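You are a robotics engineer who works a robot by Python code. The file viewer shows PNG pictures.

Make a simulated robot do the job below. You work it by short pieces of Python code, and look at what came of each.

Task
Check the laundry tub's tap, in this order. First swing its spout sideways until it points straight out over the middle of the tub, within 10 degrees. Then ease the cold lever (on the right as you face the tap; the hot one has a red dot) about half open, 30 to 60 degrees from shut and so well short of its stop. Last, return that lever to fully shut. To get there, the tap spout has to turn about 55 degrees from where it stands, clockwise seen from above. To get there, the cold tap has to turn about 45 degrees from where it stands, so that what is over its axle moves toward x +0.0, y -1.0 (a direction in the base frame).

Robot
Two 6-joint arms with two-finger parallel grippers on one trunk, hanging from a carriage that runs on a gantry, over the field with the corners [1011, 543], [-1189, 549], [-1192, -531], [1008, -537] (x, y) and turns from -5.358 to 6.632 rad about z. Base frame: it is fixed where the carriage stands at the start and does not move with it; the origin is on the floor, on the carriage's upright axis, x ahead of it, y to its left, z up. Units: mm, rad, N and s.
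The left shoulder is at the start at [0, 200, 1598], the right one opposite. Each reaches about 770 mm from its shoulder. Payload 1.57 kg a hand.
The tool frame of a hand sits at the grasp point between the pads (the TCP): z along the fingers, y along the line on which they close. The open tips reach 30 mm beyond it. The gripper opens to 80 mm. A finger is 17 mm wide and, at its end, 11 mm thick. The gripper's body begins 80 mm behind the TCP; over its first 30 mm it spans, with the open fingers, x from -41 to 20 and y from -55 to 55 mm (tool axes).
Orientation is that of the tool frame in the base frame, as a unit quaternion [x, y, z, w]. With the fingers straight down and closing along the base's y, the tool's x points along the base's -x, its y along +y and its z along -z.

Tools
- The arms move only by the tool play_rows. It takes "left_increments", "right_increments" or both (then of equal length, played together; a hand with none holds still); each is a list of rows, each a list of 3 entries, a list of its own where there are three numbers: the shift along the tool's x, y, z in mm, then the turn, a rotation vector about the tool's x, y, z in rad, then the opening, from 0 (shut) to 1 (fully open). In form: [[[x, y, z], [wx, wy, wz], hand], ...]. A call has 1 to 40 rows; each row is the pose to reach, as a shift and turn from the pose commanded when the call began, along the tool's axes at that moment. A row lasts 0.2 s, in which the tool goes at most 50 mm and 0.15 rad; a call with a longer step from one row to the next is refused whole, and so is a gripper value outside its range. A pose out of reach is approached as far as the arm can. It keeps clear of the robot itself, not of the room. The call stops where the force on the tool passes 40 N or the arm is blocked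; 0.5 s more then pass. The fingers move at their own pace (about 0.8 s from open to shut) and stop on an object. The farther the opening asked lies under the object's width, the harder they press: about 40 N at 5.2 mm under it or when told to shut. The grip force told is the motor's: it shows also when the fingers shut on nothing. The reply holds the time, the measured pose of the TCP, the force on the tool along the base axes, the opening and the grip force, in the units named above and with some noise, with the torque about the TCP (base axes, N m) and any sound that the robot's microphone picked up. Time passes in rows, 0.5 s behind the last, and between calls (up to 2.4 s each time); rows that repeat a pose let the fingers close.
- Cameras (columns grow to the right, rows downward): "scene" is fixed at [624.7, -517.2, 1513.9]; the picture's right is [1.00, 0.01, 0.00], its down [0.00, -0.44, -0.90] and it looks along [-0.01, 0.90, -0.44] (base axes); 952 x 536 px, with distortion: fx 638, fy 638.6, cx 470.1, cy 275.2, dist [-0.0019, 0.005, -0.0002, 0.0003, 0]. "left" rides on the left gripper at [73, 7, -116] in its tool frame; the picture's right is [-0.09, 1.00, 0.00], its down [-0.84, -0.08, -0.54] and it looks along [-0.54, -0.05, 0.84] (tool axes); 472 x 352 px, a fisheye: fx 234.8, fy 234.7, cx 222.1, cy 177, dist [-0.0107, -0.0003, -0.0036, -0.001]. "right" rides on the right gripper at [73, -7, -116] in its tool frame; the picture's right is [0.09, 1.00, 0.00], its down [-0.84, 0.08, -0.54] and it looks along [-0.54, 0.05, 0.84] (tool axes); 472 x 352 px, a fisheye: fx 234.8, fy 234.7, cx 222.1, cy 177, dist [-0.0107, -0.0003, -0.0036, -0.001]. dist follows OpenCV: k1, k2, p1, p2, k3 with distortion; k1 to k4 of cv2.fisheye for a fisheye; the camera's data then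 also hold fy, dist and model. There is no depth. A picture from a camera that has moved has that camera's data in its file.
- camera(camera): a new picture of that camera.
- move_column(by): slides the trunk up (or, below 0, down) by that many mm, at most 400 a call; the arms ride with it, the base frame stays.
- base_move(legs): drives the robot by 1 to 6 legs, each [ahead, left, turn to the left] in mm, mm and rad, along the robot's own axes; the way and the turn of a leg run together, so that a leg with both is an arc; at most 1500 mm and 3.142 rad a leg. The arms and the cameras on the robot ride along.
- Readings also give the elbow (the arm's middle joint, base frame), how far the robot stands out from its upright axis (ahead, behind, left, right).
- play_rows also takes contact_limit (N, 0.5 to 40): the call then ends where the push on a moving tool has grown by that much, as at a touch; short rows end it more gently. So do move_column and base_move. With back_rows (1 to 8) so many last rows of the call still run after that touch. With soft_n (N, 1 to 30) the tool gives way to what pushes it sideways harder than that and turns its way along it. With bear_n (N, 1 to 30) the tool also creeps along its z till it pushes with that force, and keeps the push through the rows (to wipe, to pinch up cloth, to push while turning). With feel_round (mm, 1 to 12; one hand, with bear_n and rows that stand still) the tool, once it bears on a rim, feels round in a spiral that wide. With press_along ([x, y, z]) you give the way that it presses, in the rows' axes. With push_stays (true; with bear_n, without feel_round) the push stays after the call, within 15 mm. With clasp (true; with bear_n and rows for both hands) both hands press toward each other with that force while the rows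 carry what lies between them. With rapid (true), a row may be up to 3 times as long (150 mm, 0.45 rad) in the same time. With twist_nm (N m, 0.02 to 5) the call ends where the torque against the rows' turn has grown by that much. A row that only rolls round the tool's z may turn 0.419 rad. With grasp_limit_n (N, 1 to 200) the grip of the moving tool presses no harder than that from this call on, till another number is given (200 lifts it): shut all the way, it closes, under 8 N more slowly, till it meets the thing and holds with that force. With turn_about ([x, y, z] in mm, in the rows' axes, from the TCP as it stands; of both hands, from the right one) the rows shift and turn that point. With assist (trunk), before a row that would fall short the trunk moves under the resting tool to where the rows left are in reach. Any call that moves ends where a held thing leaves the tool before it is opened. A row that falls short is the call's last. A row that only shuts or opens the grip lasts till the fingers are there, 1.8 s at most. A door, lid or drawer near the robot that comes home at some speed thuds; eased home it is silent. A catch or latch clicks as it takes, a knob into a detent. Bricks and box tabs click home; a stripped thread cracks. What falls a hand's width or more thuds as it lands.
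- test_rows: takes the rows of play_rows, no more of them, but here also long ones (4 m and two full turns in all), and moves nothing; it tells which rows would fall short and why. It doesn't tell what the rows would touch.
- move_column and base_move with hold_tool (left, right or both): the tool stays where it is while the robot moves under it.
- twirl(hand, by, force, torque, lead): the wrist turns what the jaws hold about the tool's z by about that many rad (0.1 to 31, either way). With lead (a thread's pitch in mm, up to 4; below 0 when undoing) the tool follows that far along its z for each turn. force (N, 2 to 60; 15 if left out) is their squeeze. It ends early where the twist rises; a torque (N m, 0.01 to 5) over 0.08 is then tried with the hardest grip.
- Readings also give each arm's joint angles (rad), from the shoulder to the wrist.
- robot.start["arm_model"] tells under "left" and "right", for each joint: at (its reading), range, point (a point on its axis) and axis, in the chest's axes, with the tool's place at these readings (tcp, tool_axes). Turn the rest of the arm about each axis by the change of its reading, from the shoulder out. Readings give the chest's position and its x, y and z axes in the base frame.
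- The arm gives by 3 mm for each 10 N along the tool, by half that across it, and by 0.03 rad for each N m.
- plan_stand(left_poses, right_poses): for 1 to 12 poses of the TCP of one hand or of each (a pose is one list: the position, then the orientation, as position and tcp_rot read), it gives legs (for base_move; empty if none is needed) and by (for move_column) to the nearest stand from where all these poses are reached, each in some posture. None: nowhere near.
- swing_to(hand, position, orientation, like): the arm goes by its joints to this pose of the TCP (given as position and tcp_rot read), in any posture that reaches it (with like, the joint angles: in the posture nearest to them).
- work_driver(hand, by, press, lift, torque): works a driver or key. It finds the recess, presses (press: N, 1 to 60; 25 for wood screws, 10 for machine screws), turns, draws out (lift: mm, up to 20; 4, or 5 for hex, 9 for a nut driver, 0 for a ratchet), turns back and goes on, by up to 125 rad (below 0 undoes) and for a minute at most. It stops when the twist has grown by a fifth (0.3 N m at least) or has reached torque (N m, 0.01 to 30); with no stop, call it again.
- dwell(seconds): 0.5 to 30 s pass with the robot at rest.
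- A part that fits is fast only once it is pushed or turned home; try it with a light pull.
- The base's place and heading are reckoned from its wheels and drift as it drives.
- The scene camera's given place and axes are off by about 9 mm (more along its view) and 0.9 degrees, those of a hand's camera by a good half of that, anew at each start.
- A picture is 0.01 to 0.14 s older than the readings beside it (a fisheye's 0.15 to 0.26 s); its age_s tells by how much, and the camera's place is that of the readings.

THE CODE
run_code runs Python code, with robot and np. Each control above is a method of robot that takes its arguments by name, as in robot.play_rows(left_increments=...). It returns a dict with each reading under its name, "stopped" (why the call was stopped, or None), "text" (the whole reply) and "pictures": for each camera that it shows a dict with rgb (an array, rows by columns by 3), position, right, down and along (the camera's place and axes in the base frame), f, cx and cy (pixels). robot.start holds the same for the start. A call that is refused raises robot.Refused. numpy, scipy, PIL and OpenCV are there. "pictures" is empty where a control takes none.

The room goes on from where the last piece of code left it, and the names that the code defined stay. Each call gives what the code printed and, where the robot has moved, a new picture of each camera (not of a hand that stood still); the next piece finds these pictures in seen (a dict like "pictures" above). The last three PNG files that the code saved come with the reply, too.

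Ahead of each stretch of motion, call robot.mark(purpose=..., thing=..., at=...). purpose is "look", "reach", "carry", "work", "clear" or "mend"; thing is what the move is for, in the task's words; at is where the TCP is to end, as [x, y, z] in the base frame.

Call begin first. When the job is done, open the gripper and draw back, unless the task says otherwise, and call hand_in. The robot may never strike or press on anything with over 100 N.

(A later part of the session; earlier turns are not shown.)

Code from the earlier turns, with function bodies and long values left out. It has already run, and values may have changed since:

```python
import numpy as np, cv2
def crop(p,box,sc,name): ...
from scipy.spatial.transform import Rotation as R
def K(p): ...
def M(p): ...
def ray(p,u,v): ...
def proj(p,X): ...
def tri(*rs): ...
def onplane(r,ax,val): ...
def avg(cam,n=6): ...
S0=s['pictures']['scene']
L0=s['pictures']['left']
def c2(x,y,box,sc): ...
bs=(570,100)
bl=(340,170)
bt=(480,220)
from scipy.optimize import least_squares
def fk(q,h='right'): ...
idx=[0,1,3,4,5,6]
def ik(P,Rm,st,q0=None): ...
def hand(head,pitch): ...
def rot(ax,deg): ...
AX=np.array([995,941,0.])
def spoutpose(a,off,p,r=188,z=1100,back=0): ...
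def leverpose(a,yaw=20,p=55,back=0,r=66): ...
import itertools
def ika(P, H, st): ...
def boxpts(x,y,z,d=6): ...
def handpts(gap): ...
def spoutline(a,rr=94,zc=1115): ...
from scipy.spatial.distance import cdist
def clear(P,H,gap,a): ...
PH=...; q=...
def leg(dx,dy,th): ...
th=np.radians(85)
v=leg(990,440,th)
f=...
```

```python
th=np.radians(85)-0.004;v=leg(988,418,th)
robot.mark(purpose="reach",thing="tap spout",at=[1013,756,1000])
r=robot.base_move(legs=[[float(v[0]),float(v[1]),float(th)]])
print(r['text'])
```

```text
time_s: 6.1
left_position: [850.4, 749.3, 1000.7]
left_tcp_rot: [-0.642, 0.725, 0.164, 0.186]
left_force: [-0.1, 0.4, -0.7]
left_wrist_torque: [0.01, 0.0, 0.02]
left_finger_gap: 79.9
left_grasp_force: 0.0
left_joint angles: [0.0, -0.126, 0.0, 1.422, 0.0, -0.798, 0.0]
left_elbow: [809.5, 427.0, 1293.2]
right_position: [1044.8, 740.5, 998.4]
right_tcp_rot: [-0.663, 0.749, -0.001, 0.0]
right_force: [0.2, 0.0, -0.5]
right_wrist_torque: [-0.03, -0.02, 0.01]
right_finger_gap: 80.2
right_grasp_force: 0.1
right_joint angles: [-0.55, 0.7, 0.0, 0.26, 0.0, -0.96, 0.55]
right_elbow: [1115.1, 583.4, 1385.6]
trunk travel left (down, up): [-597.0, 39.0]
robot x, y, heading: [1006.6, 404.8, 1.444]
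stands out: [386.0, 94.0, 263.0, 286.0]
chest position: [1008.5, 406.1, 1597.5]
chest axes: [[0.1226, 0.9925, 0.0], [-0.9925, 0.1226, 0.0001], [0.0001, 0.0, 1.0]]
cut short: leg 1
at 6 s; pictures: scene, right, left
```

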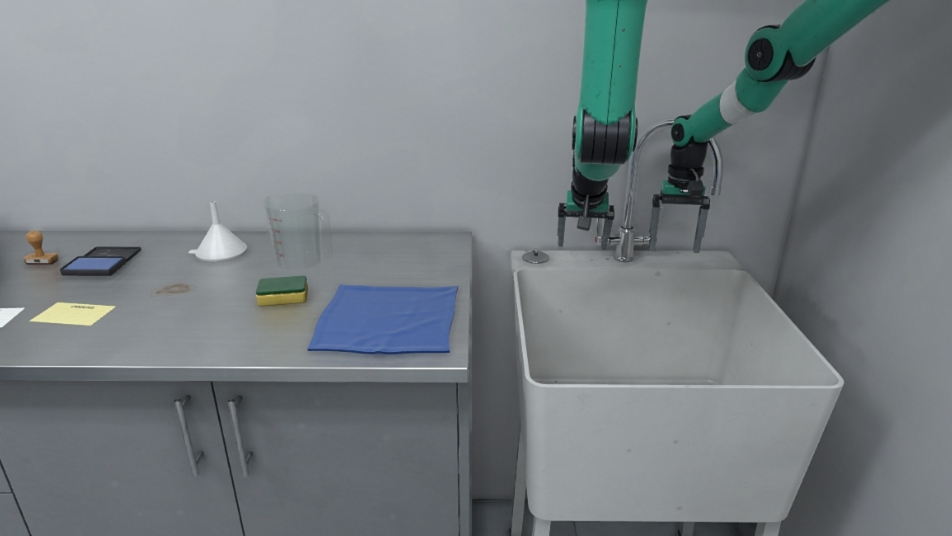

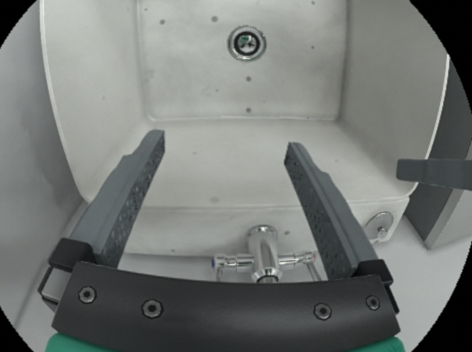

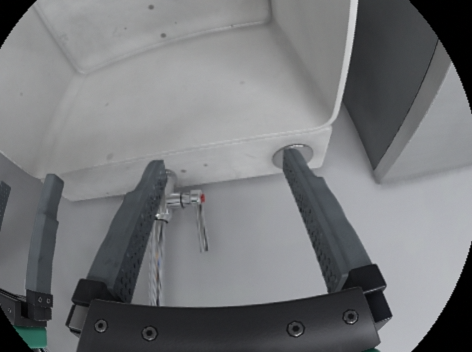

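```python
S1=avg('scene');L1=avg('left');R1=avg('right')
crop(R1,(195,210,335,300),8,'a.png')
crop(L1,(130,155,240,275),8,'b.png')
crop(S1,(540,100,750,280),5,'c.png')
for p in (L1,R1): print(p['position'],p['along'])
```

```text
[ 830.2  631.3 1069.9] [ 0.158  0.863 -0.479]
[1042.2  668.3 1117. ] [ 0.018  0.541 -0.841]
at 6 s; pictures: a.png, b.png, c.png
```

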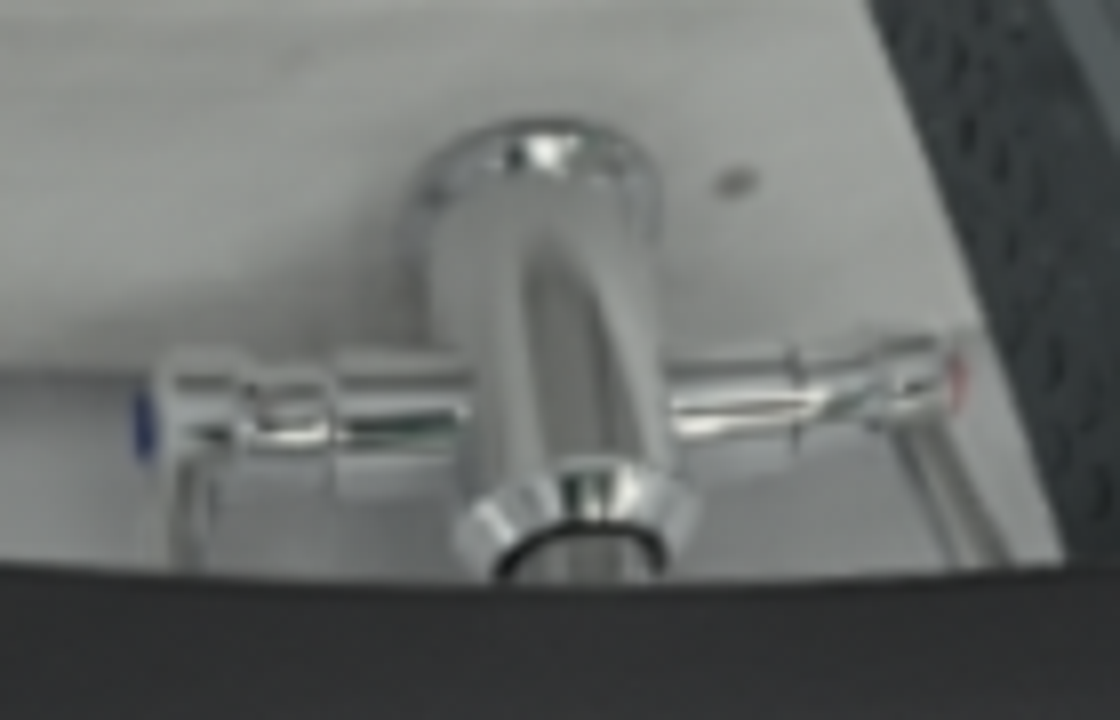

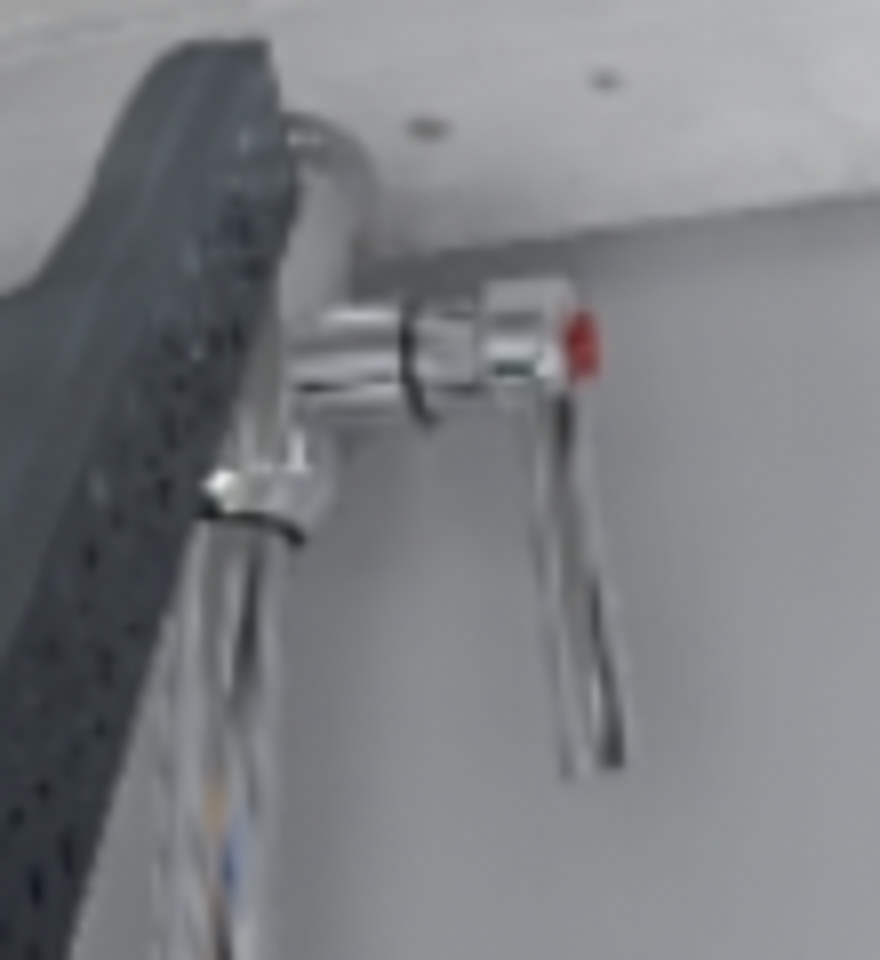

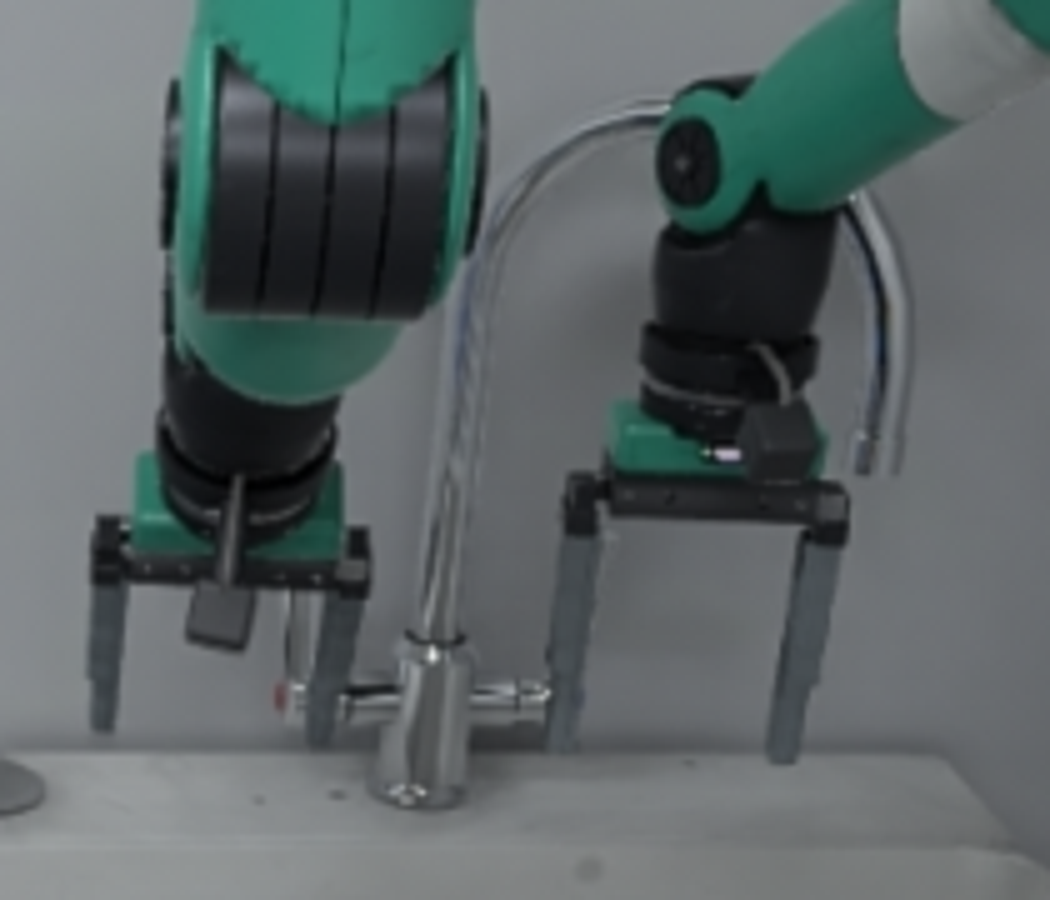

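```python
br=(195,210);bl1=(130,155);bs1=(540,100)
for n,a,b,c in [('red',(955,380),(583,345),(157,836)),('speck',(736,182),(427,128),(225,954)),('hotring',(796,400),(425,360),(240,835))]:
    rr,ll,ss=ray(R1,*c2(*a,br,8)),ray(L1,*c2(*b,bl1,8)),ray(S0,*c2(*c,bs,6))
    X,e=tri(rr,ll);print(n,X,e,tri(rr,ll,ss),proj(S0,X)-c2(*c,bs,6))
def pose(r,h='right'): return np.array(r[h+'_position'],float),R.from_quat(r[h+'_tcp_rot']).as_matrix()
P,H=pose(r);PL,HL=pose(r,'left')
for (p_,h_,sg,px) in [(P,H,-1,(782,760)),(P,H,1,(563,750)),(PL,HL,-1,(320,740)),(PL,HL,1,(102,728))]:
    print(proj(S1,p_+h_@[0,sg*45.5,30])-c2(*px,bs1,5))
for sg in(-1,1):
    print('R',proj(R1,[P+H@[x,sg*40,30] for x in(8.5,-8.5)]).ravel(),'L',proj(L1,[PL+HL@[x,sg*40,30] for x in(8.5,-8.5)]).ravel())
crop(R1,(130,110,330,190),6,'a.png');crop(L1,(130,130,330,210),6,'b.png')
```

```text
red [918.385 934.899 927.105] [4.1, 4.1] (array([919.86 , 934.806, 921.581]), [1.4, 9.2, 10.2]) [[-1.676 -5.989]]
speck [950.265 932.063 876.853] [4.5, 4.5] (array([952.372, 936.196, 867.855]), [2.9, 9.7, 10.0]) [[-1.646 -6.323]]
hotring [949.088 934.651 927.21 ] [3.4, 3.4] (array([951.691, 933.997, 922.159]), [2.5, 8.6, 10.6]) [[-2.919 -5.794]]
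[[-4.011 -1.249]]
[[-3.882 -1.356]]
[[-3.665 -4.297]]
[[-2.426 -3.94 ]]
R [165.377 133.802 165.903 155.366] L [166.227 143.393 170.893 164.202]
R [279.22  143.123 274.606 163.845] L [280.426 133.679 279.941 155.331]
at 6 s; pictures: a.png, b.png
```

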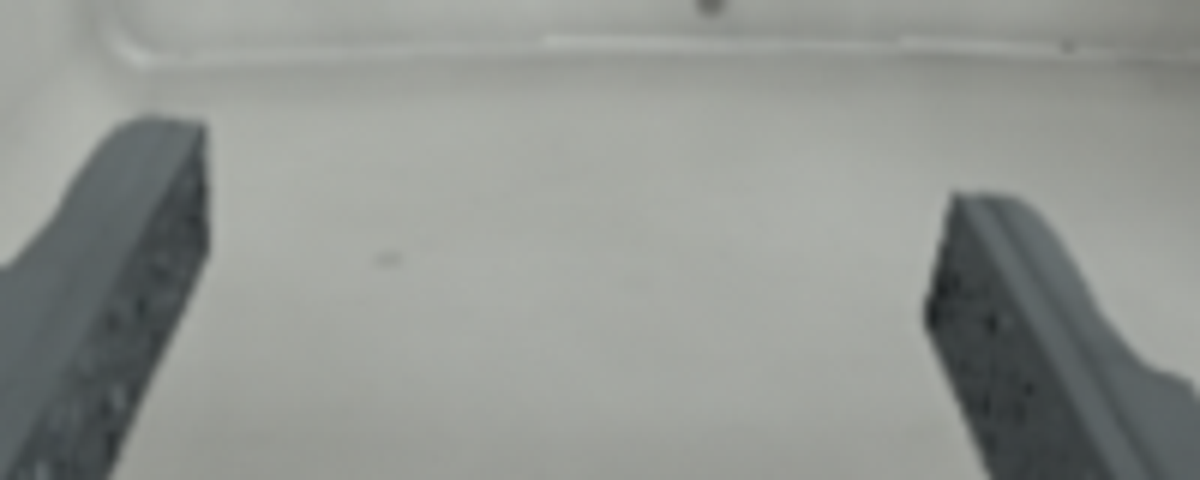

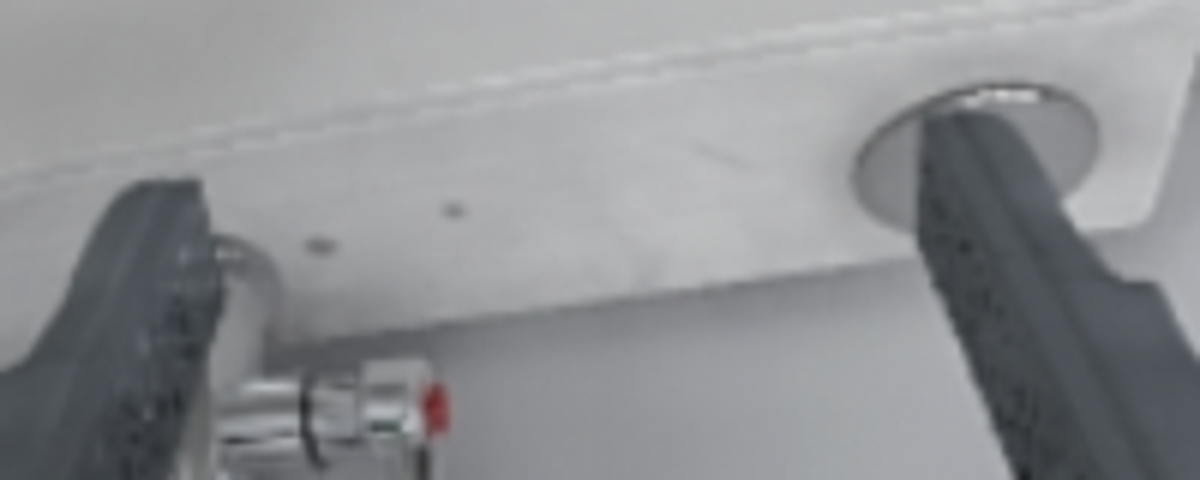

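```python
views={'S':(S0,'s',0),'L0':(L0,'l',1),'L1':(L1,'l',0),'R1':(R1,'r',0)}
obs=[] # view,point,px,sigma
def add(v,box,sc,sig=0.7,**kw):
    for n,q in kw.items(): obs.append((v,n,np.array(c2(*q,box,sc)),sig))
add('S',bs,6,0.5,red=(157,836),blue=(518,838),hottip=(172,642),coldtip=(543,645),nozzle=(868,565),speck=(225,954),speck2=(131,960),speck3=(648,915),hotring=(240,835),coldring=(443,836))
add('L0',bl,6,0.6,red=(501,285),hottip=(533,402),coldtip=(409,460),nozzle=(268,605))
add('L1',bl1,8,0.6,red=(583,345),speck=(427,128),speck2=(604,81),hottip=(594,772),hotring=(432,360))
add('R1',br,8,0.6,red=(955,380),blue=(146,425),speck=(736,182),hotring=(796,400),coldring=(335,422))
obs.append(('R1','speck3',np.array([172.5,250.5]),1.5))
fixed=[] # view, X, px, sigma
for (p_,h_,sg,px) in [(P,H,-1,(782,760)),(P,H,1,(563,750)),(PL,HL,-1,(320,740)),(PL,HL,1,(102,728))]:
    fixed.append(('S',p_+h_@[0,sg*45.5,30],np.array(c2(*px,bs1,5)),1.0))
for (x,sg,a,b) in [(8.5,-1,(206,124),(201,180)),(-8.5,-1,(210,252),(226,305)),(8.5,1,(953,193),(921,115)),(-8.5,1,(924,320),(918,245))]:
    fixed.append(('R1',P+H@[x,sg*40,30],np.array(c2(*a,(130,110),6)),1.5));fixed.append(('L1',PL+HL@[x,sg*40,30],np.array(c2(*b,(130,130),6)),1.5))
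def corr(p,e,odo=None):
    q=dict(p);m=M(p);pos=p['position']+m.T@e[:3];m=(m.T@R.from_rotvec(e[3:]).as_matrix()).T
    if odo is not None:
        Z=R.from_euler('z',odo[2]).as_matrix();pos=Z@pos+[odo[0],odo[1],0];m=m@Z.T
    q['position']=pos;q['right'],q['down'],q['along']=m;return q
init=dict(red=[920,935,920],blue=[1065,935,920],hottip=[920,935,1000],coldtip=[1065,935,1000],nozzle=[1150,835,1070],speck=[950,930,870],speck2=[920,930,870],speck3=[1120,960,870],hotring=[950,935,920],coldring=[1030,935,920])
def ba(verbose=True):
    names=sorted({o[1] for o in obs});vn=list(views)
    def un(x):
        E={'s':x[:6],'l':x[6:12],'r':x[12:18]};odo=x[18:21];k=21+6*len(vn)
        V={v:corr(corr(views[v][0],E[views[v][1]],odo if views[v][2] else None),x[21+6*i:27+6*i]) for i,v in enumerate(vn)}
        return E,odo,V,{n:x[k+3*i:k+3*i+3] for i,n in enumerate(names)}
    def f(x):
        E,odo,V,X=un(x)
        o=[E['s']/[8,8,14,.013,.013,.013],E['l']/[5,5,8,.008,.008,.008],E['r']/[5,5,8,.008,.008,.008],odo/[5,5,.005],x[21:21+6*len(vn)]/np.tile([.7,.7,.7,.002,.002,.002],len(vn))]
        o+=[(proj(V[v],X[n])[0]-px)/sg for v,n,px,sg in obs]+[(proj(V[v],Y)[0]-px)/sg for v,Y,px,sg in fixed]
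        o+=[(X['red']-X['blue'])[1:]/[1.5,.5],(X['hottip']-X['coldtip'])[1:]/[1.5,.5],(X['hotring']-X['coldring'])[1:]/[1,.5]]
        return np.concatenate(o)
    x0=np.r_[np.zeros(21+6*len(vn)),np.concatenate([init.get(n,[1000,850,1000]) for n in names])]
    o=least_squares(f,x0,x_scale='jac');E,odo,V,X=un(o.x)
    sd=np.sqrt(np.diag(np.linalg.pinv(o.jac.T@o.jac)))[21+6*len(vn):].reshape(-1,3)
    if verbose:
        print('cost',o.cost,E,odo)
        for i,n in enumerate(names): print(n,X[n].round(1),sd[i].round(1))
    return E,V,X
E,V,X=ba()
c=(X['red']+X['blue'])/2;d=X['nozzle']-c;print(c,np.hypot(*d[:2]),np.degrees(np.arctan2(d[0],-d[1])))
zd=X['speck'][2]
for n,a in [('BL',(95,93)),('BR',(745,95)),('FLside',(138,465)),('Ffront',(190,502)),('FRfront',(1060,506)),('FRside',(1091,485)),('deckfront',(430,150))]:
    print(n,onplane(ray(V['S'],*c2(*a,bt,3)),2,zd))
```

```text
cost 17.765024582647484 {'s': array([-1.18 , -8.068,  9.941, -0.001, -0.003,  0.004]), 'l': array([  0.361, -10.139,   6.538,   0.007,  -0.   ,   0.003]), 'r': array([-2.831, -1.311, 12.386, -0.01 ,  0.002, -0.004])} [-0.323  0.387  0.001]
blue [1066.   945.7  910.9] [1.5 3.1 1.9]
coldring [1033.7  944.8  911.8] [1.3 3.  1.9]
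coldtip [1066.1  947.1  993.7] [2.4 5.6 2. ]
hotring [950.3 945.2 911.8] [1.2 3.  1.9]
hottip [918.4 947.5 993.7] [1.6 5.6 1.9]
nozzle [1149.2  842.7 1062.1] [3.5 6.7 2.6]
red [918.9 946.2 911.1] [1.1 2.9 1.8]
speck [951.3 944.  859.2] [1.2 3.2 2.3]
speck2 [909.8 931.4 862.8] [2.6 9.9 5.9]
speck3 [1137.2  984.4  858.9] [ 4.2 11.2  6. ]
[992.424 945.954 910.999] 187.73254352873207 56.61967398816123
BL [714.946 994.143 859.182]
BR [1265.759  987.627  859.182]
FLside [712.556 443.714 859.182]
Ffront [739.951 406.673 859.182]
FRfront [1238.149  403.034  859.182]
FRside [1266.425  423.587  859.182]
deckfront [976.696 879.874 859.182]
at 6 s; pictures: none, as the robot has not moved
```

```python
AX=np.array([992.4,945.5,0.])
def state():
    return robot.camera(camera='right')
def stand(r): return (r['chest position'][0],r['chest position'][1],np.arctan2(r['chest axes'][0][1],r['chest axes'][0][0]),r['chest position'][2])
def rows(cur,ps):
    P0,H0=cur;return [[(H0.T@(p-P0)).tolist(),R.from_matrix(H0.T@h).as_rotvec().tolist(),float(g)] for p,h,g in ps]
def slerp(A,B,t): return A@R.from_rotvec(t*R.from_matrix(A.T@B).as_rotvec()).as_matrix()
def ease(n):
    t=np.arange(1,n+1)/n;return t*t*(3-2*t)
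def check(ps,st,a):
    for p,h,g in ps:
        q=ika(p,h,st);print(p.round(),None if q is None else q.round(2),clear(p,h,g*80,a))
cur=(P,H);st=stand(r)
P1,H1=spoutpose(56.6,115-90-56.6,32,z=1098,back=75)
C=np.array([1130,735,1030.])
ps=[((1-t)**2*P+2*t*(1-t)*C+t*t*P1,slerp(H,H1,1-(1-t)**1.25),1-0.35*t) for t in ease(16)]
check(ps,st,56.6)
print(robot.test_rows(right_increments=rows(cur,ps))['text'])
```

```text
[1047.  740.  999.] [ -0.54   0.62   0.43  -0.    -1.04 539.98] (70, 201)
[1052.  740. 1001.] [ -0.54   0.5    0.67  -0.02  -1.12 530.64] (69, 207)
[1060.  740. 1005.] [ -0.53   0.4    0.87  -0.03  -1.15 516.86] (69, 215)
[1070.  740. 1010.] [ -0.51   0.29   1.05  -0.04  -1.15 500.41] (69, 224)
[1082.  741. 1017.] [ -0.48   0.19   1.2   -0.04  -1.11 483.11] (71, 230)
[1095.  743. 1026.] [ -0.44   0.1    1.33  -0.03  -1.05 466.65] (75, 224)
[1108.  745. 1037.] [ -0.38   0.03   1.43   0.01  -0.97 452.35] (75, 217)
[1120.  749. 1049.] [ -0.32  -0.04   1.5    0.08  -0.88 440.94] (62, 209)
[1132.  753. 1063.] [ -0.24  -0.08   1.56   0.19  -0.81 432.56] (49, 201)
[1143.  759. 1077.] [ -0.16  -0.11   1.59   0.33  -0.76 426.81] (39, 193)
[1153.  764. 1092.] [ -0.08  -0.13   1.62   0.48  -0.74 422.97] (35, 185)
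[1161.  770. 1106.] [ -0.01  -0.13   1.63   0.61  -0.75 420.3 ] (32, 178)
[1167.  776. 1119.] [  0.04  -0.13   1.64   0.7   -0.77 418.18] (31, 171)
[1172.  780. 1129.] [  0.07  -0.12   1.65   0.75  -0.8  416.29] (31, 166)
[1175.  783. 1135.] [  0.09  -0.11   1.66   0.77  -0.82 414.68] (32, 163)
[1176.  784. 1138.] [  0.09  -0.11   1.67   0.78  -0.82 413.88] (32, 162)
right hand would fall short: row 2, 3, 4, 5, 6, 7, 8, 9, 10, 11, 12, 13, 14, 15, 16 (row 2: joint 3 at its end (1 is at the shoulder); short by 6.0 mm and 0.035 rad; another posture of the arm reaches the last pose; with assist the robot looks for a place from which the rows are in reach)
at 6 s; pictures: scene
```

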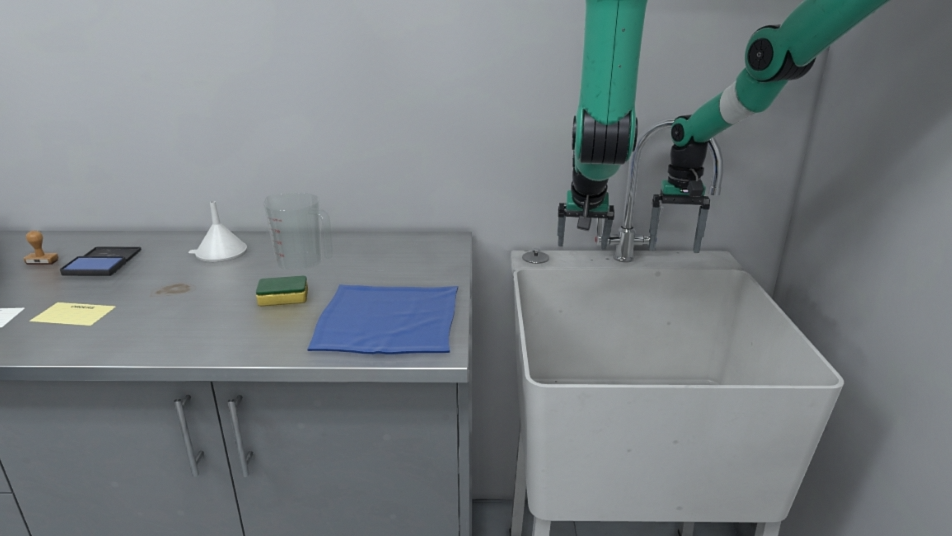

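```python
q0=np.array(r['right_joint angles'])
x1,e,_=ik(P1,H1,st,np.array([.09,-.11,1.67,.78,-.82,-.7]));q1=np.zeros(7);q1[idx]=x1;print(q1,e)
B=R.from_euler('z',st[2]).as_matrix();c=np.array([st[0],st[1],st[3]])
for t in np.linspace(0,1,11):
    a,b,_=fk(q0+(q1-q0)*t);print((B@a+c).round(),clear(B@a+c,B@b,80,56.6))
```

```text
[ 0.093 -0.108  0.     1.669  0.777 -0.824 -0.973] 3.22030129340254e-13
[1043.  740. 1000.] (71, 199)
[1050.  753.  995.] (55, 195)
[1059.  765.  994.] (40, 192)
[1070.  776.  997.] (28, 186)
[1082.  784. 1005.] (23, 181)
[1096.  791. 1016.] (24, 171)
[1111.  796. 1033.] (30, 160)
[1127.  797. 1053.] (21, 153)
[1144.  796. 1078.] (10, 150)
[1160.  792. 1106.] (24, 151)
[1176.  784. 1138.] (41, 156)
at 6 s; pictures: none, as the robot has not moved
```

```python
def jpath(t):
    w=np.full(7,t);w[1]=t+0.38*t*(1-t);w[0]=t+0.4*t*(1-t)
    return q0+(q1-q0)*w
ps=[]
for t in np.r_[0.04,0.09,np.linspace(.15,.87,11),.93,.975,1]:
    a,b,_=fk(jpath(t));b=R.from_matrix(B@b).as_matrix();ps.append((B@a+c,b,1-.35*t))
check(ps,st,56.6)
print([round(R.from_matrix(ps[i][1].T@ps[i+1][1]).magnitude(),3) for i in range(len(ps)-1)])
print(robot.test_rows(right_increments=rows(cur,ps))['text'])
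```

```text
[1052.  741.  993.] [ -0.51   0.66   0.32   0.03  -0.96 541.9 ] (65, 200)
[1063.  741.  985.] [ -0.47   0.6    0.39   0.07  -0.95 540.96] (59, 202)
[1074.  741.  978.] [ -0.42   0.54   0.47   0.12  -0.94 538.95] (56, 206)
[1087.  742.  973.] [ -0.36   0.47   0.57   0.17  -0.93 535.3 ] (57, 210)
[1098.  743.  971.] [ -0.31   0.4    0.67   0.23  -0.92 530.29] (60, 215)
[1108.  745.  973.] [ -0.26   0.33   0.78   0.28  -0.91 523.93] (61, 218)
[1117.  748.  979.] [ -0.21   0.27   0.88   0.34  -0.9  516.26] (62, 218)
[1126.  752.  987.] [ -0.16   0.21   0.98   0.4   -0.89 507.28] (64, 215)
[1134.  757. 1000.] [ -0.11   0.15   1.08   0.45  -0.88 497.02] (68, 207)
[1142.  762. 1016.] [ -0.07   0.1    1.18   0.51  -0.87 485.52] (72, 198)
[1150.  767. 1035.] [ -0.03   0.05   1.28   0.56  -0.86 472.79] (61, 189)
[1157.  772. 1057.] [  0.     0.01   1.38   0.62  -0.85 458.88] (41, 180)
[1165.  777. 1083.] [  0.04  -0.04   1.49   0.68  -0.84 443.82] (30, 172)
[1170.  781. 1107.] [  0.06  -0.07   1.57   0.72  -0.83 430.43] (30, 167)
[1174.  783. 1127.] [  0.08  -0.1    1.63   0.76  -0.83 419.9 ] (31, 164)
[1176.  784. 1138.] [  0.09  -0.11   1.67   0.78  -0.82 413.88] (32, 162)
[0.041, 0.052, 0.067, 0.072, 0.077, 0.083, 0.089, 0.095, 0.101, 0.107, 0.113, 0.119, 0.104, 0.08, 0.046]
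right hand would fall short: row 4, 5, 6, 7, 8, 9, 10, 11, 12, 13, 14, 15, 16 (row 4: joint 3 at its end (1 is at the shoulder); short by 13.0 mm and 0.07 rad; another posture of the arm reaches the last pose; with assist the robot looks for a place from which the rows are in reach)
at 6 s; pictures: scene
```

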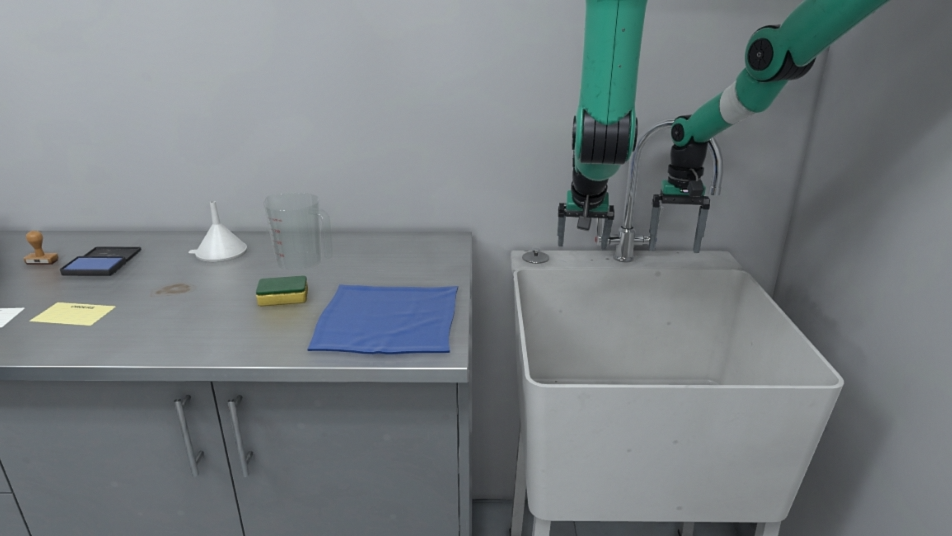

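```python
for back,dz in((100,0),(100,-15),(110,-20)):
    P1,H1=spoutpose(56.6,115-90-56.6,32,z=1098+dz,back=back)
    x1,e,_=ik(P1,H1,st,np.array([.09,-.11,1.67,.78,-.82,-.7]));q1=np.zeros(7);q1[idx]=x1;print(P1,q1,e)
    print([clear(B@(f:=fk(q0+(q1-q0)*t))[0]+c,B@f[1],80,56.6)[0] for t in np.linspace(0,1,15)])
```

```text
[1185.191  765.15  1150.992] [ 0.151 -0.168  0.     1.783  0.781 -0.904 -0.978] 1.9511632759614288e-13
[71, 58, 47, 37, 30, 28, 28, 31, 37, 37, 28, 24, 33, 45, 58]
[1185.191  765.15  1135.992] [ 0.151 -0.161  0.     1.713  0.819 -0.859 -1.037] 5.821224148324827e-13
[71, 59, 48, 39, 33, 30, 31, 34, 40, 43, 35, 27, 33, 44, 57]
[1188.775  757.464 1136.291] [ 0.177 -0.182  0.     1.733  0.833 -0.878 -1.061] 2.0283825422608852e-13
[71, 59, 48, 40, 34, 33, 34, 37, 44, 49, 42, 34, 40, 51, 64]
at 6 s; pictures: none, as the robot has not moved
```

```python
robot.mark(purpose="reach",thing="tap spout",at=[1149,843,1098])
r=robot.swing_to(hand='right',position=P1.tolist(),orientation=R.from_matrix(H1).as_quat().tolist(),like=q1.tolist())
print(r['text'])
cur=(P1,H1)
R2=avg('right');crop(R2,(130,70,360,290),5,'a.png')
```

```text
time_s: 9.0
left_position: [850.6, 749.5, 1000.7]
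left_tcp_rot: [-0.642, 0.725, 0.164, 0.186]
left_force: [-0.2, 0.2, 0.2]
left_wrist_torque: [-0.03, -0.01, -0.01]
left_finger_gap: 79.9
left_grasp_force: 0.1
left_joint angles: [0.0, -0.124, 0.0, 1.422, 0.0, -0.798, 0.0]
left_elbow: [812.2, 426.4, 1289.0]
right_position: [1188.4, 756.6, 1136.5]
right_tcp_rot: [0.738, -0.47, -0.408, -0.26]
right_force: [0.1, -0.1, 0.6]
right_wrist_torque: [0.04, -0.03, 0.01]
right_finger_gap: 80.2
right_grasp_force: 0.1
right_joint angles: [0.173, -0.183, 0.0, 1.737, 0.829, -0.876, -1.054]
right_elbow: [1201.0, 361.3, 1294.8]
trunk travel left (down, up): [-597.0, 39.0]
robot x, y, heading: [1006.7, 404.9, 1.444]
stands out: [423.0, 94.0, 263.0, 295.0]
chest position: [1008.7, 406.2, 1597.5]
chest axes: [[0.1225, 0.9925, 0.0], [-0.9925, 0.1225, 0.0], [0.0, 0.0, 1.0]]
at 9 s; pictures: scene, right, a.png
```

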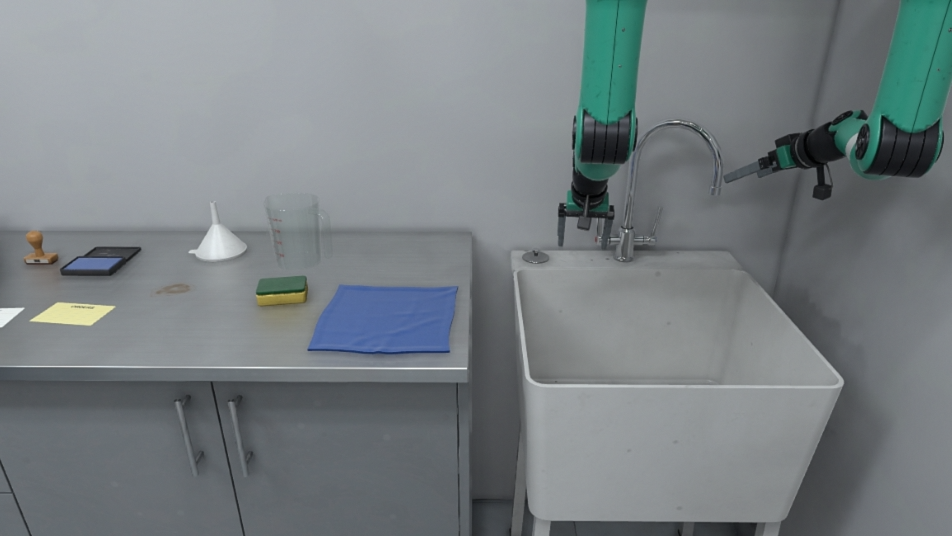

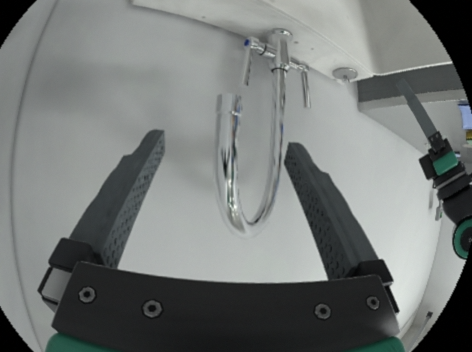

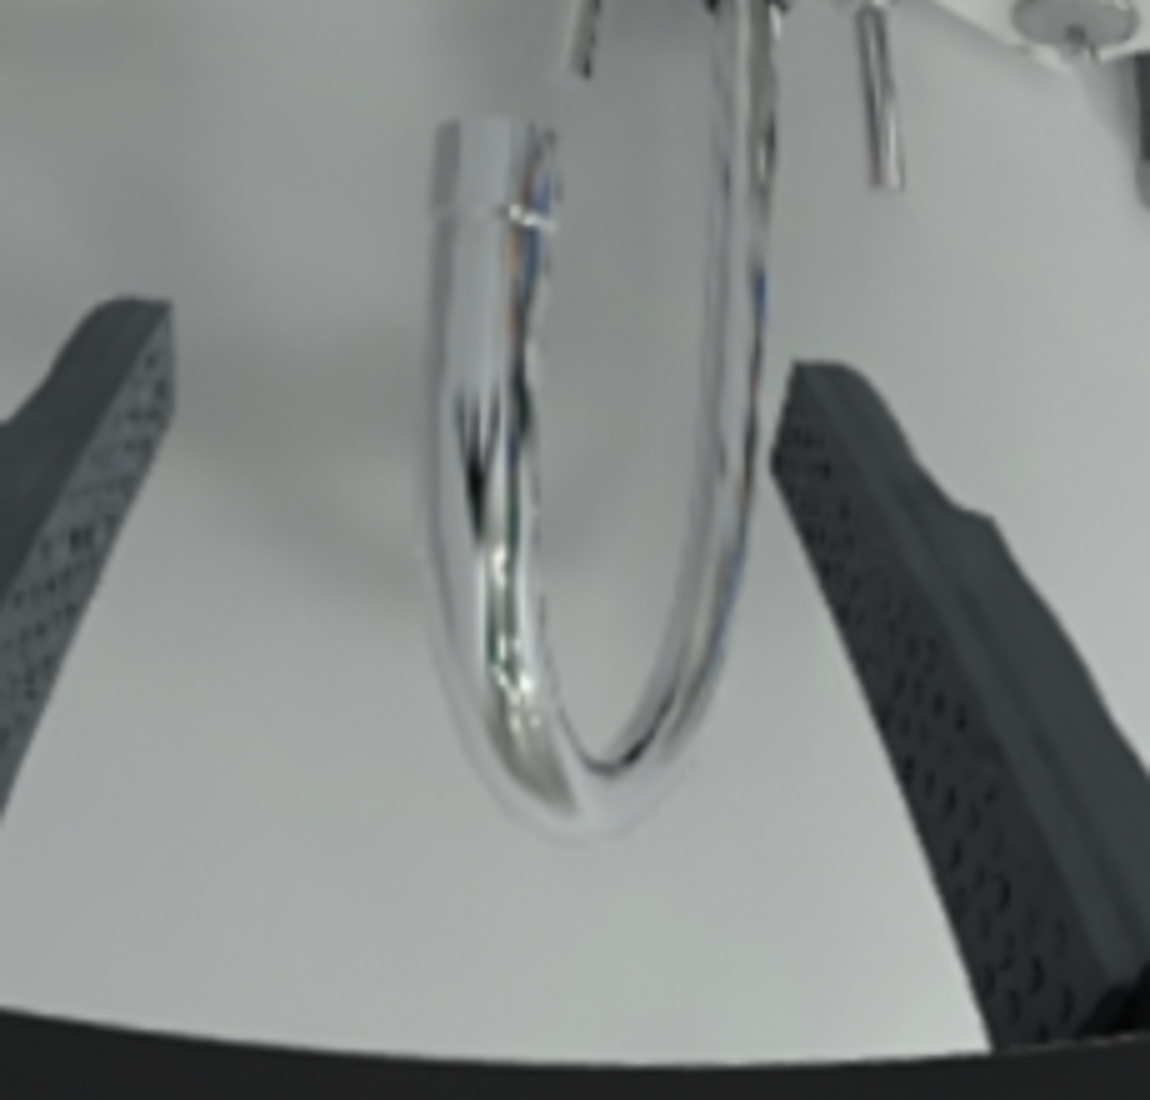

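```python
crop(R2,(205,15,330,125),9,'a.png')
S2=avg('scene');crop(S2,(690,140,800,210),9,'b.png')
print({n:((proj(corr(R2,E['r']),X[n])[0]+.5-[205,15])*9).round() for n in X})
```

```text
{'blue': array([384., 222.]), 'coldring': array([525., 281.]), 'coldtip': array([356., 612.]), 'hotring': array([831., 423.]), 'hottip': array([927., 812.]), 'nozzle': array([200., 723.]), 'red': array([926., 471.]), 'speck': array([825., 223.]), 'speck2': array([990., 290.]), 'speck3': array([-18.,  -6.])}
at 9 s; pictures: a.png, b.png
```

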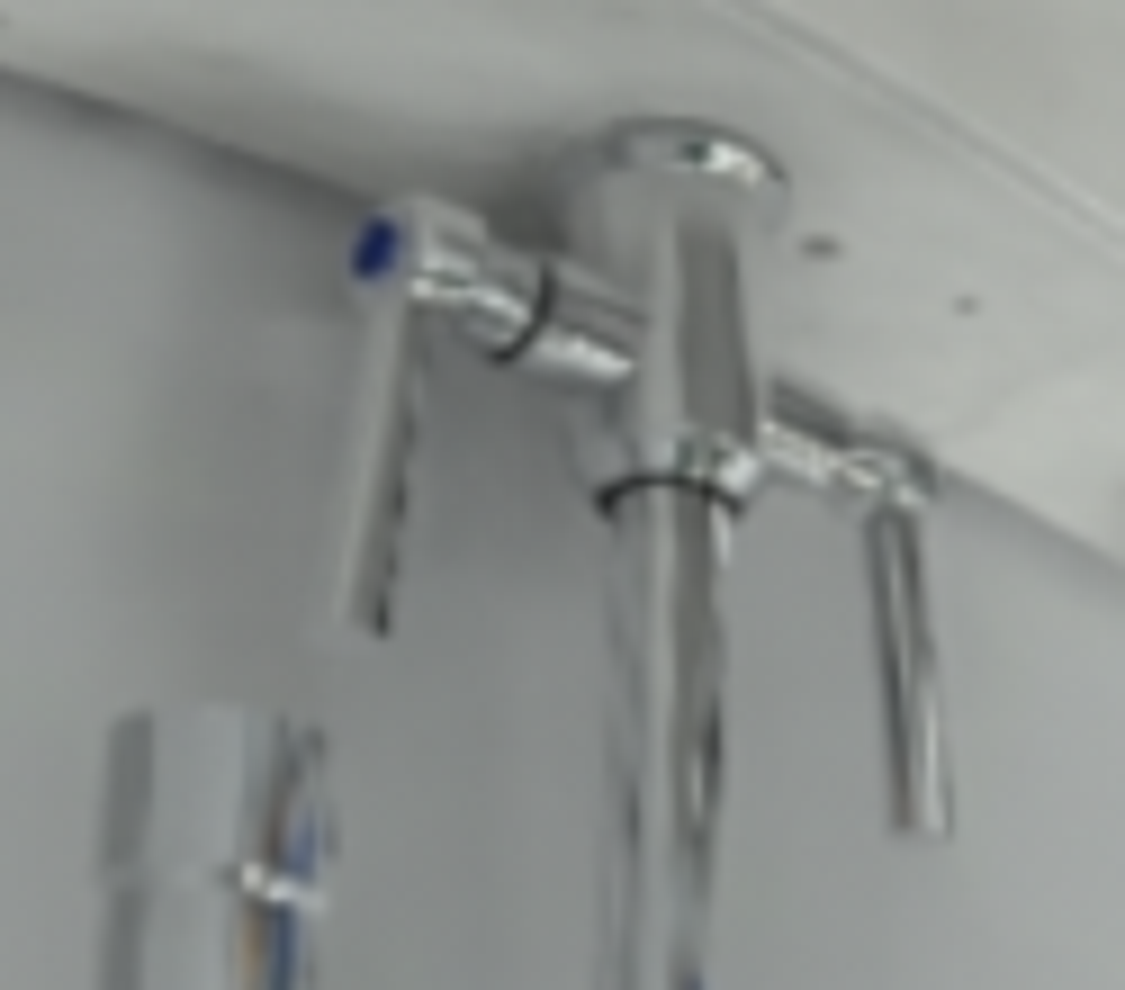

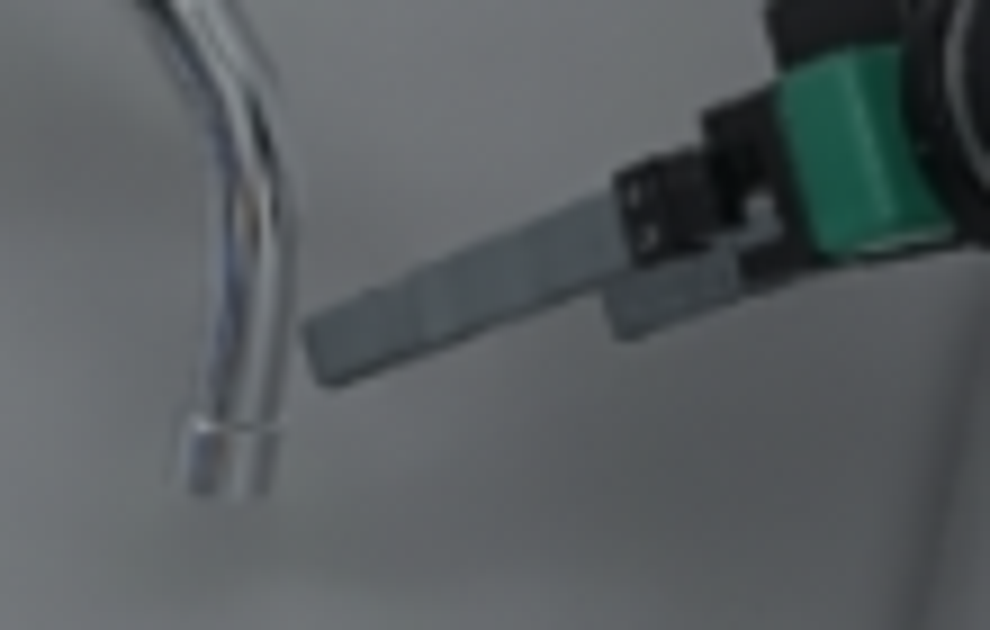

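```python
views['R2']=(R2,'r',0)
add('R2',(205,15),9,0.6,blue=(374,250),coldtip=(358,628),hottip=(922,830),nozzle=(220,727),speck=(820,246),speck2=(965,304),coldring=(520,305))
P2,H2=pose(r)
fixed.append(('S',P2+H2@[0,45.5,30],np.array(c2(314,355,(690,140),9)),1.0))
E,V,X=ba()
cc=(X['red']+X['blue'])/2;d=X['nozzle']-cc;RS=np.hypot(*d[:2]);A0=np.degrees(np.arctan2(d[0],-d[1]));print(cc,RS,A0)
for v_,n,px,sg in obs:
    e=proj(V[v_],X[n])[0]-px
    if np.abs(e).max()>0.8: print(v_,n,e)
for v_,Y,px,sg in fixed: print(v_,proj(V[v_],Y)[0]-px)
print('drain',onplane(ray(V['R1'],247,43),2,530))
```

```text
cost 22.76271168640531 {'s': array([ 0.152, -6.655,  8.126,  0.001, -0.004,  0.008]), 'l': array([  0.43 , -10.137,   6.311,   0.007,  -0.001,   0.004]), 'r': array([-3.261,  0.158,  9.99 , -0.001,  0.005, -0.002])} [-0.862 -0.133  0.   ]
blue [1065.9  944.9  911.6] [1.1 2.1 1.5]
coldring [1033.4  943.4  912.5] [1.1 2.1 1.5]
coldtip [1065.7  944.3  994.3] [1.2 2.2 1.3]
hotring [950.1 943.8 912.5] [1.  2.1 1.5]
hottip [918.2 945.1 994.4] [1.1 2.2 1.2]
nozzle [1148.5  838.2 1061.9] [1.1 2.  1.1]
red [918.7 945.1 911.7] [1.  2.  1.4]
speck [950.8 942.1 860.3] [1.1 2.2 1.8]
speck2 [910.5 934.1 861.2] [1.1 2.5 1.9]
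speck3 [1136.5  982.   859.3] [ 3.8 10.5  5.6]
[992.274 944.976 911.637] 189.18836809272844 55.65277076879929
R1 speck3 [0.808 0.288]
S [-0.076  0.367]
S [-0.343  0.569]
S [-0.551 -2.039]
S [ 0.361 -1.379]
R1 [ 1.842 -0.566]
L1 [ 0.181 -0.542]
R1 [1.571 1.231]
L1 [ 1.284 -0.366]
R1 [-1.676 -1.469]
L1 [-0.497 -0.178]
R1 [-2.124 -0.662]
L1 [-0.716  0.166]
S [ 1.128 -0.184]
drain [986.268 675.638 530.   ]
at 9 s; pictures: none, as the robot has not moved
```

```python
AX=np.array([992.1,944.5,0.]);d=X['nozzle']-AX;RS=np.hypot(*d[:2]);A0=np.degrees(np.arctan2(d[0],-d[1]))
def sp(a): 
    h=101+14*a/A0;return spoutpose(a,h-90-a,32,r=RS,z=1099)
Pg,Hg=sp(A0)
ps=[(P1+(Pg-P1)*t,slerp(H1,Hg,t),1-.5*t) for t in ease(8)]
arc=[(*sp(A0*(1-t)),0) for t in ease(20)]
tt=robot.test_rows(right_increments=rows(cur,ps+arc))['text'];print(tt)
if 'would fall short' not in tt:
    r=robot.play_rows(right_increments=rows(cur,ps+[(Pg,Hg,0)]),grasp_limit_n=12);cur=(Pg,Hg)
    print(r['stopped'],'\n'.join(l for l in r['text'].split('\n') if not l.startswith('left')))
```

```text
every row is in reach
None time_s: 13.6
right_position: [1147.6, 837.8, 1099.1]
right_tcp_rot: [0.737, -0.47, -0.41, -0.261]
right_force: [-0.4, -0.2, 0.7]
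right_wrist_torque: [0.07, 0.01, 0.0]
right_finger_gap: 23.1
right_grasp_force: 11.2
right_joint angles: [-0.045, 0.091, 0.0, 1.274, 0.852, -0.59, -1.047]
right_elbow: [1210.6, 441.6, 1296.9]
right joints allow a turn about the tool's z of: [4.014, -1.92]
trunk travel left (down, up): [-597.0, 39.0]
robot x, y, heading: [1006.7, 404.9, 1.444]
stands out: [482.0, 94.0, 263.0, 266.0]
chest position: [1008.7, 406.2, 1597.5]
chest axes: [[0.1225, 0.9925, 0.0], [-0.9925, 0.1225, 0.0], [0.0, 0.0, 1.0]]
at 14 s; pictures: scene, right
```

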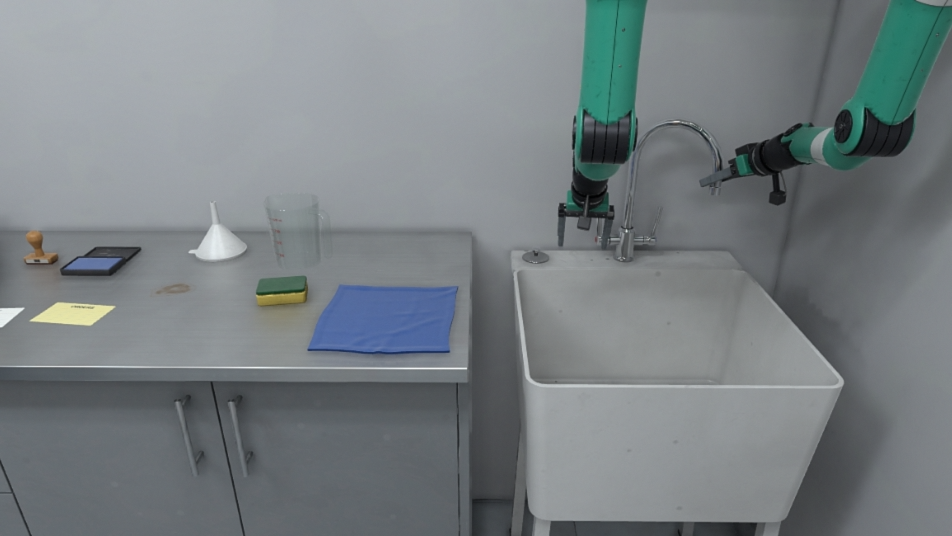

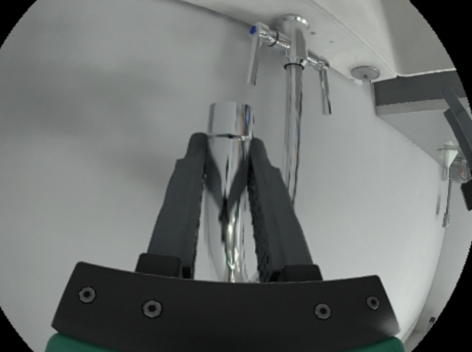

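```python
def show(r): print(r['stopped'],'\n'.join(l for l in r['text'].split('\n') if not l.startswith(('left','chest axes','stands','robot x'))))
R3=avg('right',4)
robot.mark(purpose="work",thing="tap spout",at=sp(0)[0].round().tolist())
ts=np.r_[0.01,0.03,np.linspace(.06,.94,23),.97,.99,1]
arc=[(*sp(A0*(1-t)),0) for t in ts]
r=robot.play_rows(right_increments=rows(cur,arc),contact_limit=25);show(r)
if r['stopped'] is None: cur=arc[-1][:2]
```

```text
None time_s: 21.7
right_position: [991.5, 756.5, 1098.0]
right_tcp_rot: [0.674, -0.558, -0.373, -0.308]
right_force: [1.8, 0.2, -0.3]
right_wrist_torque: [0.0, 0.01, -0.15]
right_finger_gap: 23.0
right_grasp_force: 11.0
right_joint angles: [-0.89, 0.005, 0.0, 1.381, -0.871, -0.653, 1.091]
right_elbow: [1184.6, 406.7, 1295.7]
right joints allow a turn about the tool's z of: [1.92, -4.014]
trunk travel left (down, up): [-597.0, 39.0]
chest position: [1008.8, 406.2, 1597.6]
at 22 s; pictures: scene, right
```

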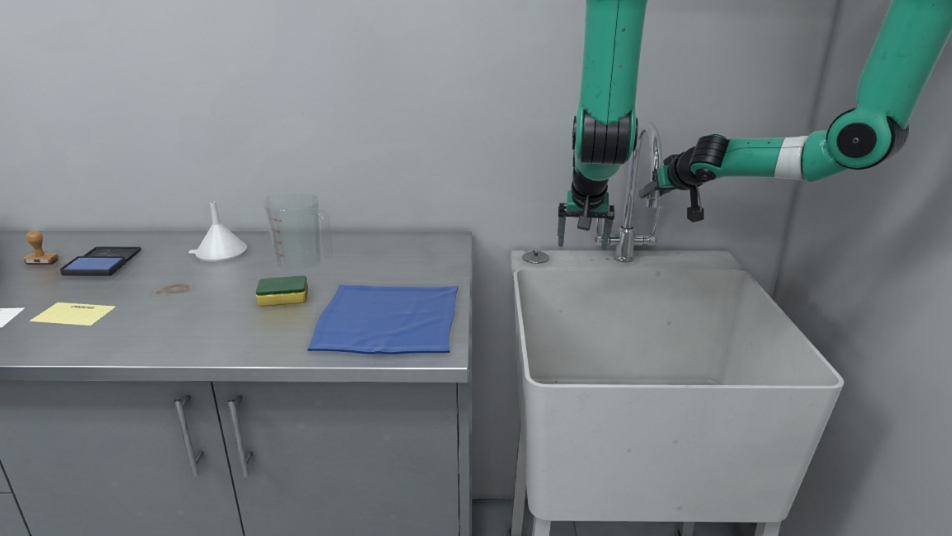

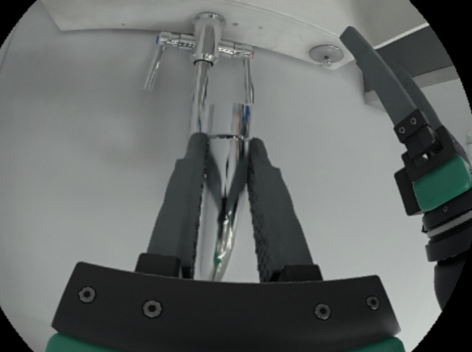

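```python
R4=avg('right',4);crop(R4,(130,5,270,115),8,'a.png');crop(R3,(230,5,350,125),8,'b.png')
S4=avg('scene',4);crop(S4,(590,110,720,270),6,'c.png')
for dz in(-150,-170):
    st2=(*st[:3],st[3]+dz)
    print(dz,[(None if (q:=ika(*(PH:=leverpose(a,12,44+25*a/45,back=b)),st2)) is None else q[3:].round(2).tolist(),clear(*PH,40,0)) for a,b in((0,55),(0,0),(22,0),(45,0))])
print(ika(*spoutpose(0,11,32,r=RS,z=1099,back=25),st))
```

```text
-150 [([0.12, -0.86, 463.18], (44, 54)), ([0.15, -0.57, 517.77], (28, 15)), ([0.03, -0.39, 504.11], (27, 37)), ([-1.05, -0.1, 512.81], (36, 58))]
-170 [([0.11, -0.95, 451.41], (44, 54)), ([0.13, -0.68, 505.82], (28, 15)), ([0.02, -0.49, 490.5], (27, 37)), ([-0.48, -0.19, 497.53], (36, 58))]
[ -0.933  -0.074   1.524  -0.838  -0.723 437.851]
at 22 s; pictures: a.png, b.png, c.png
```

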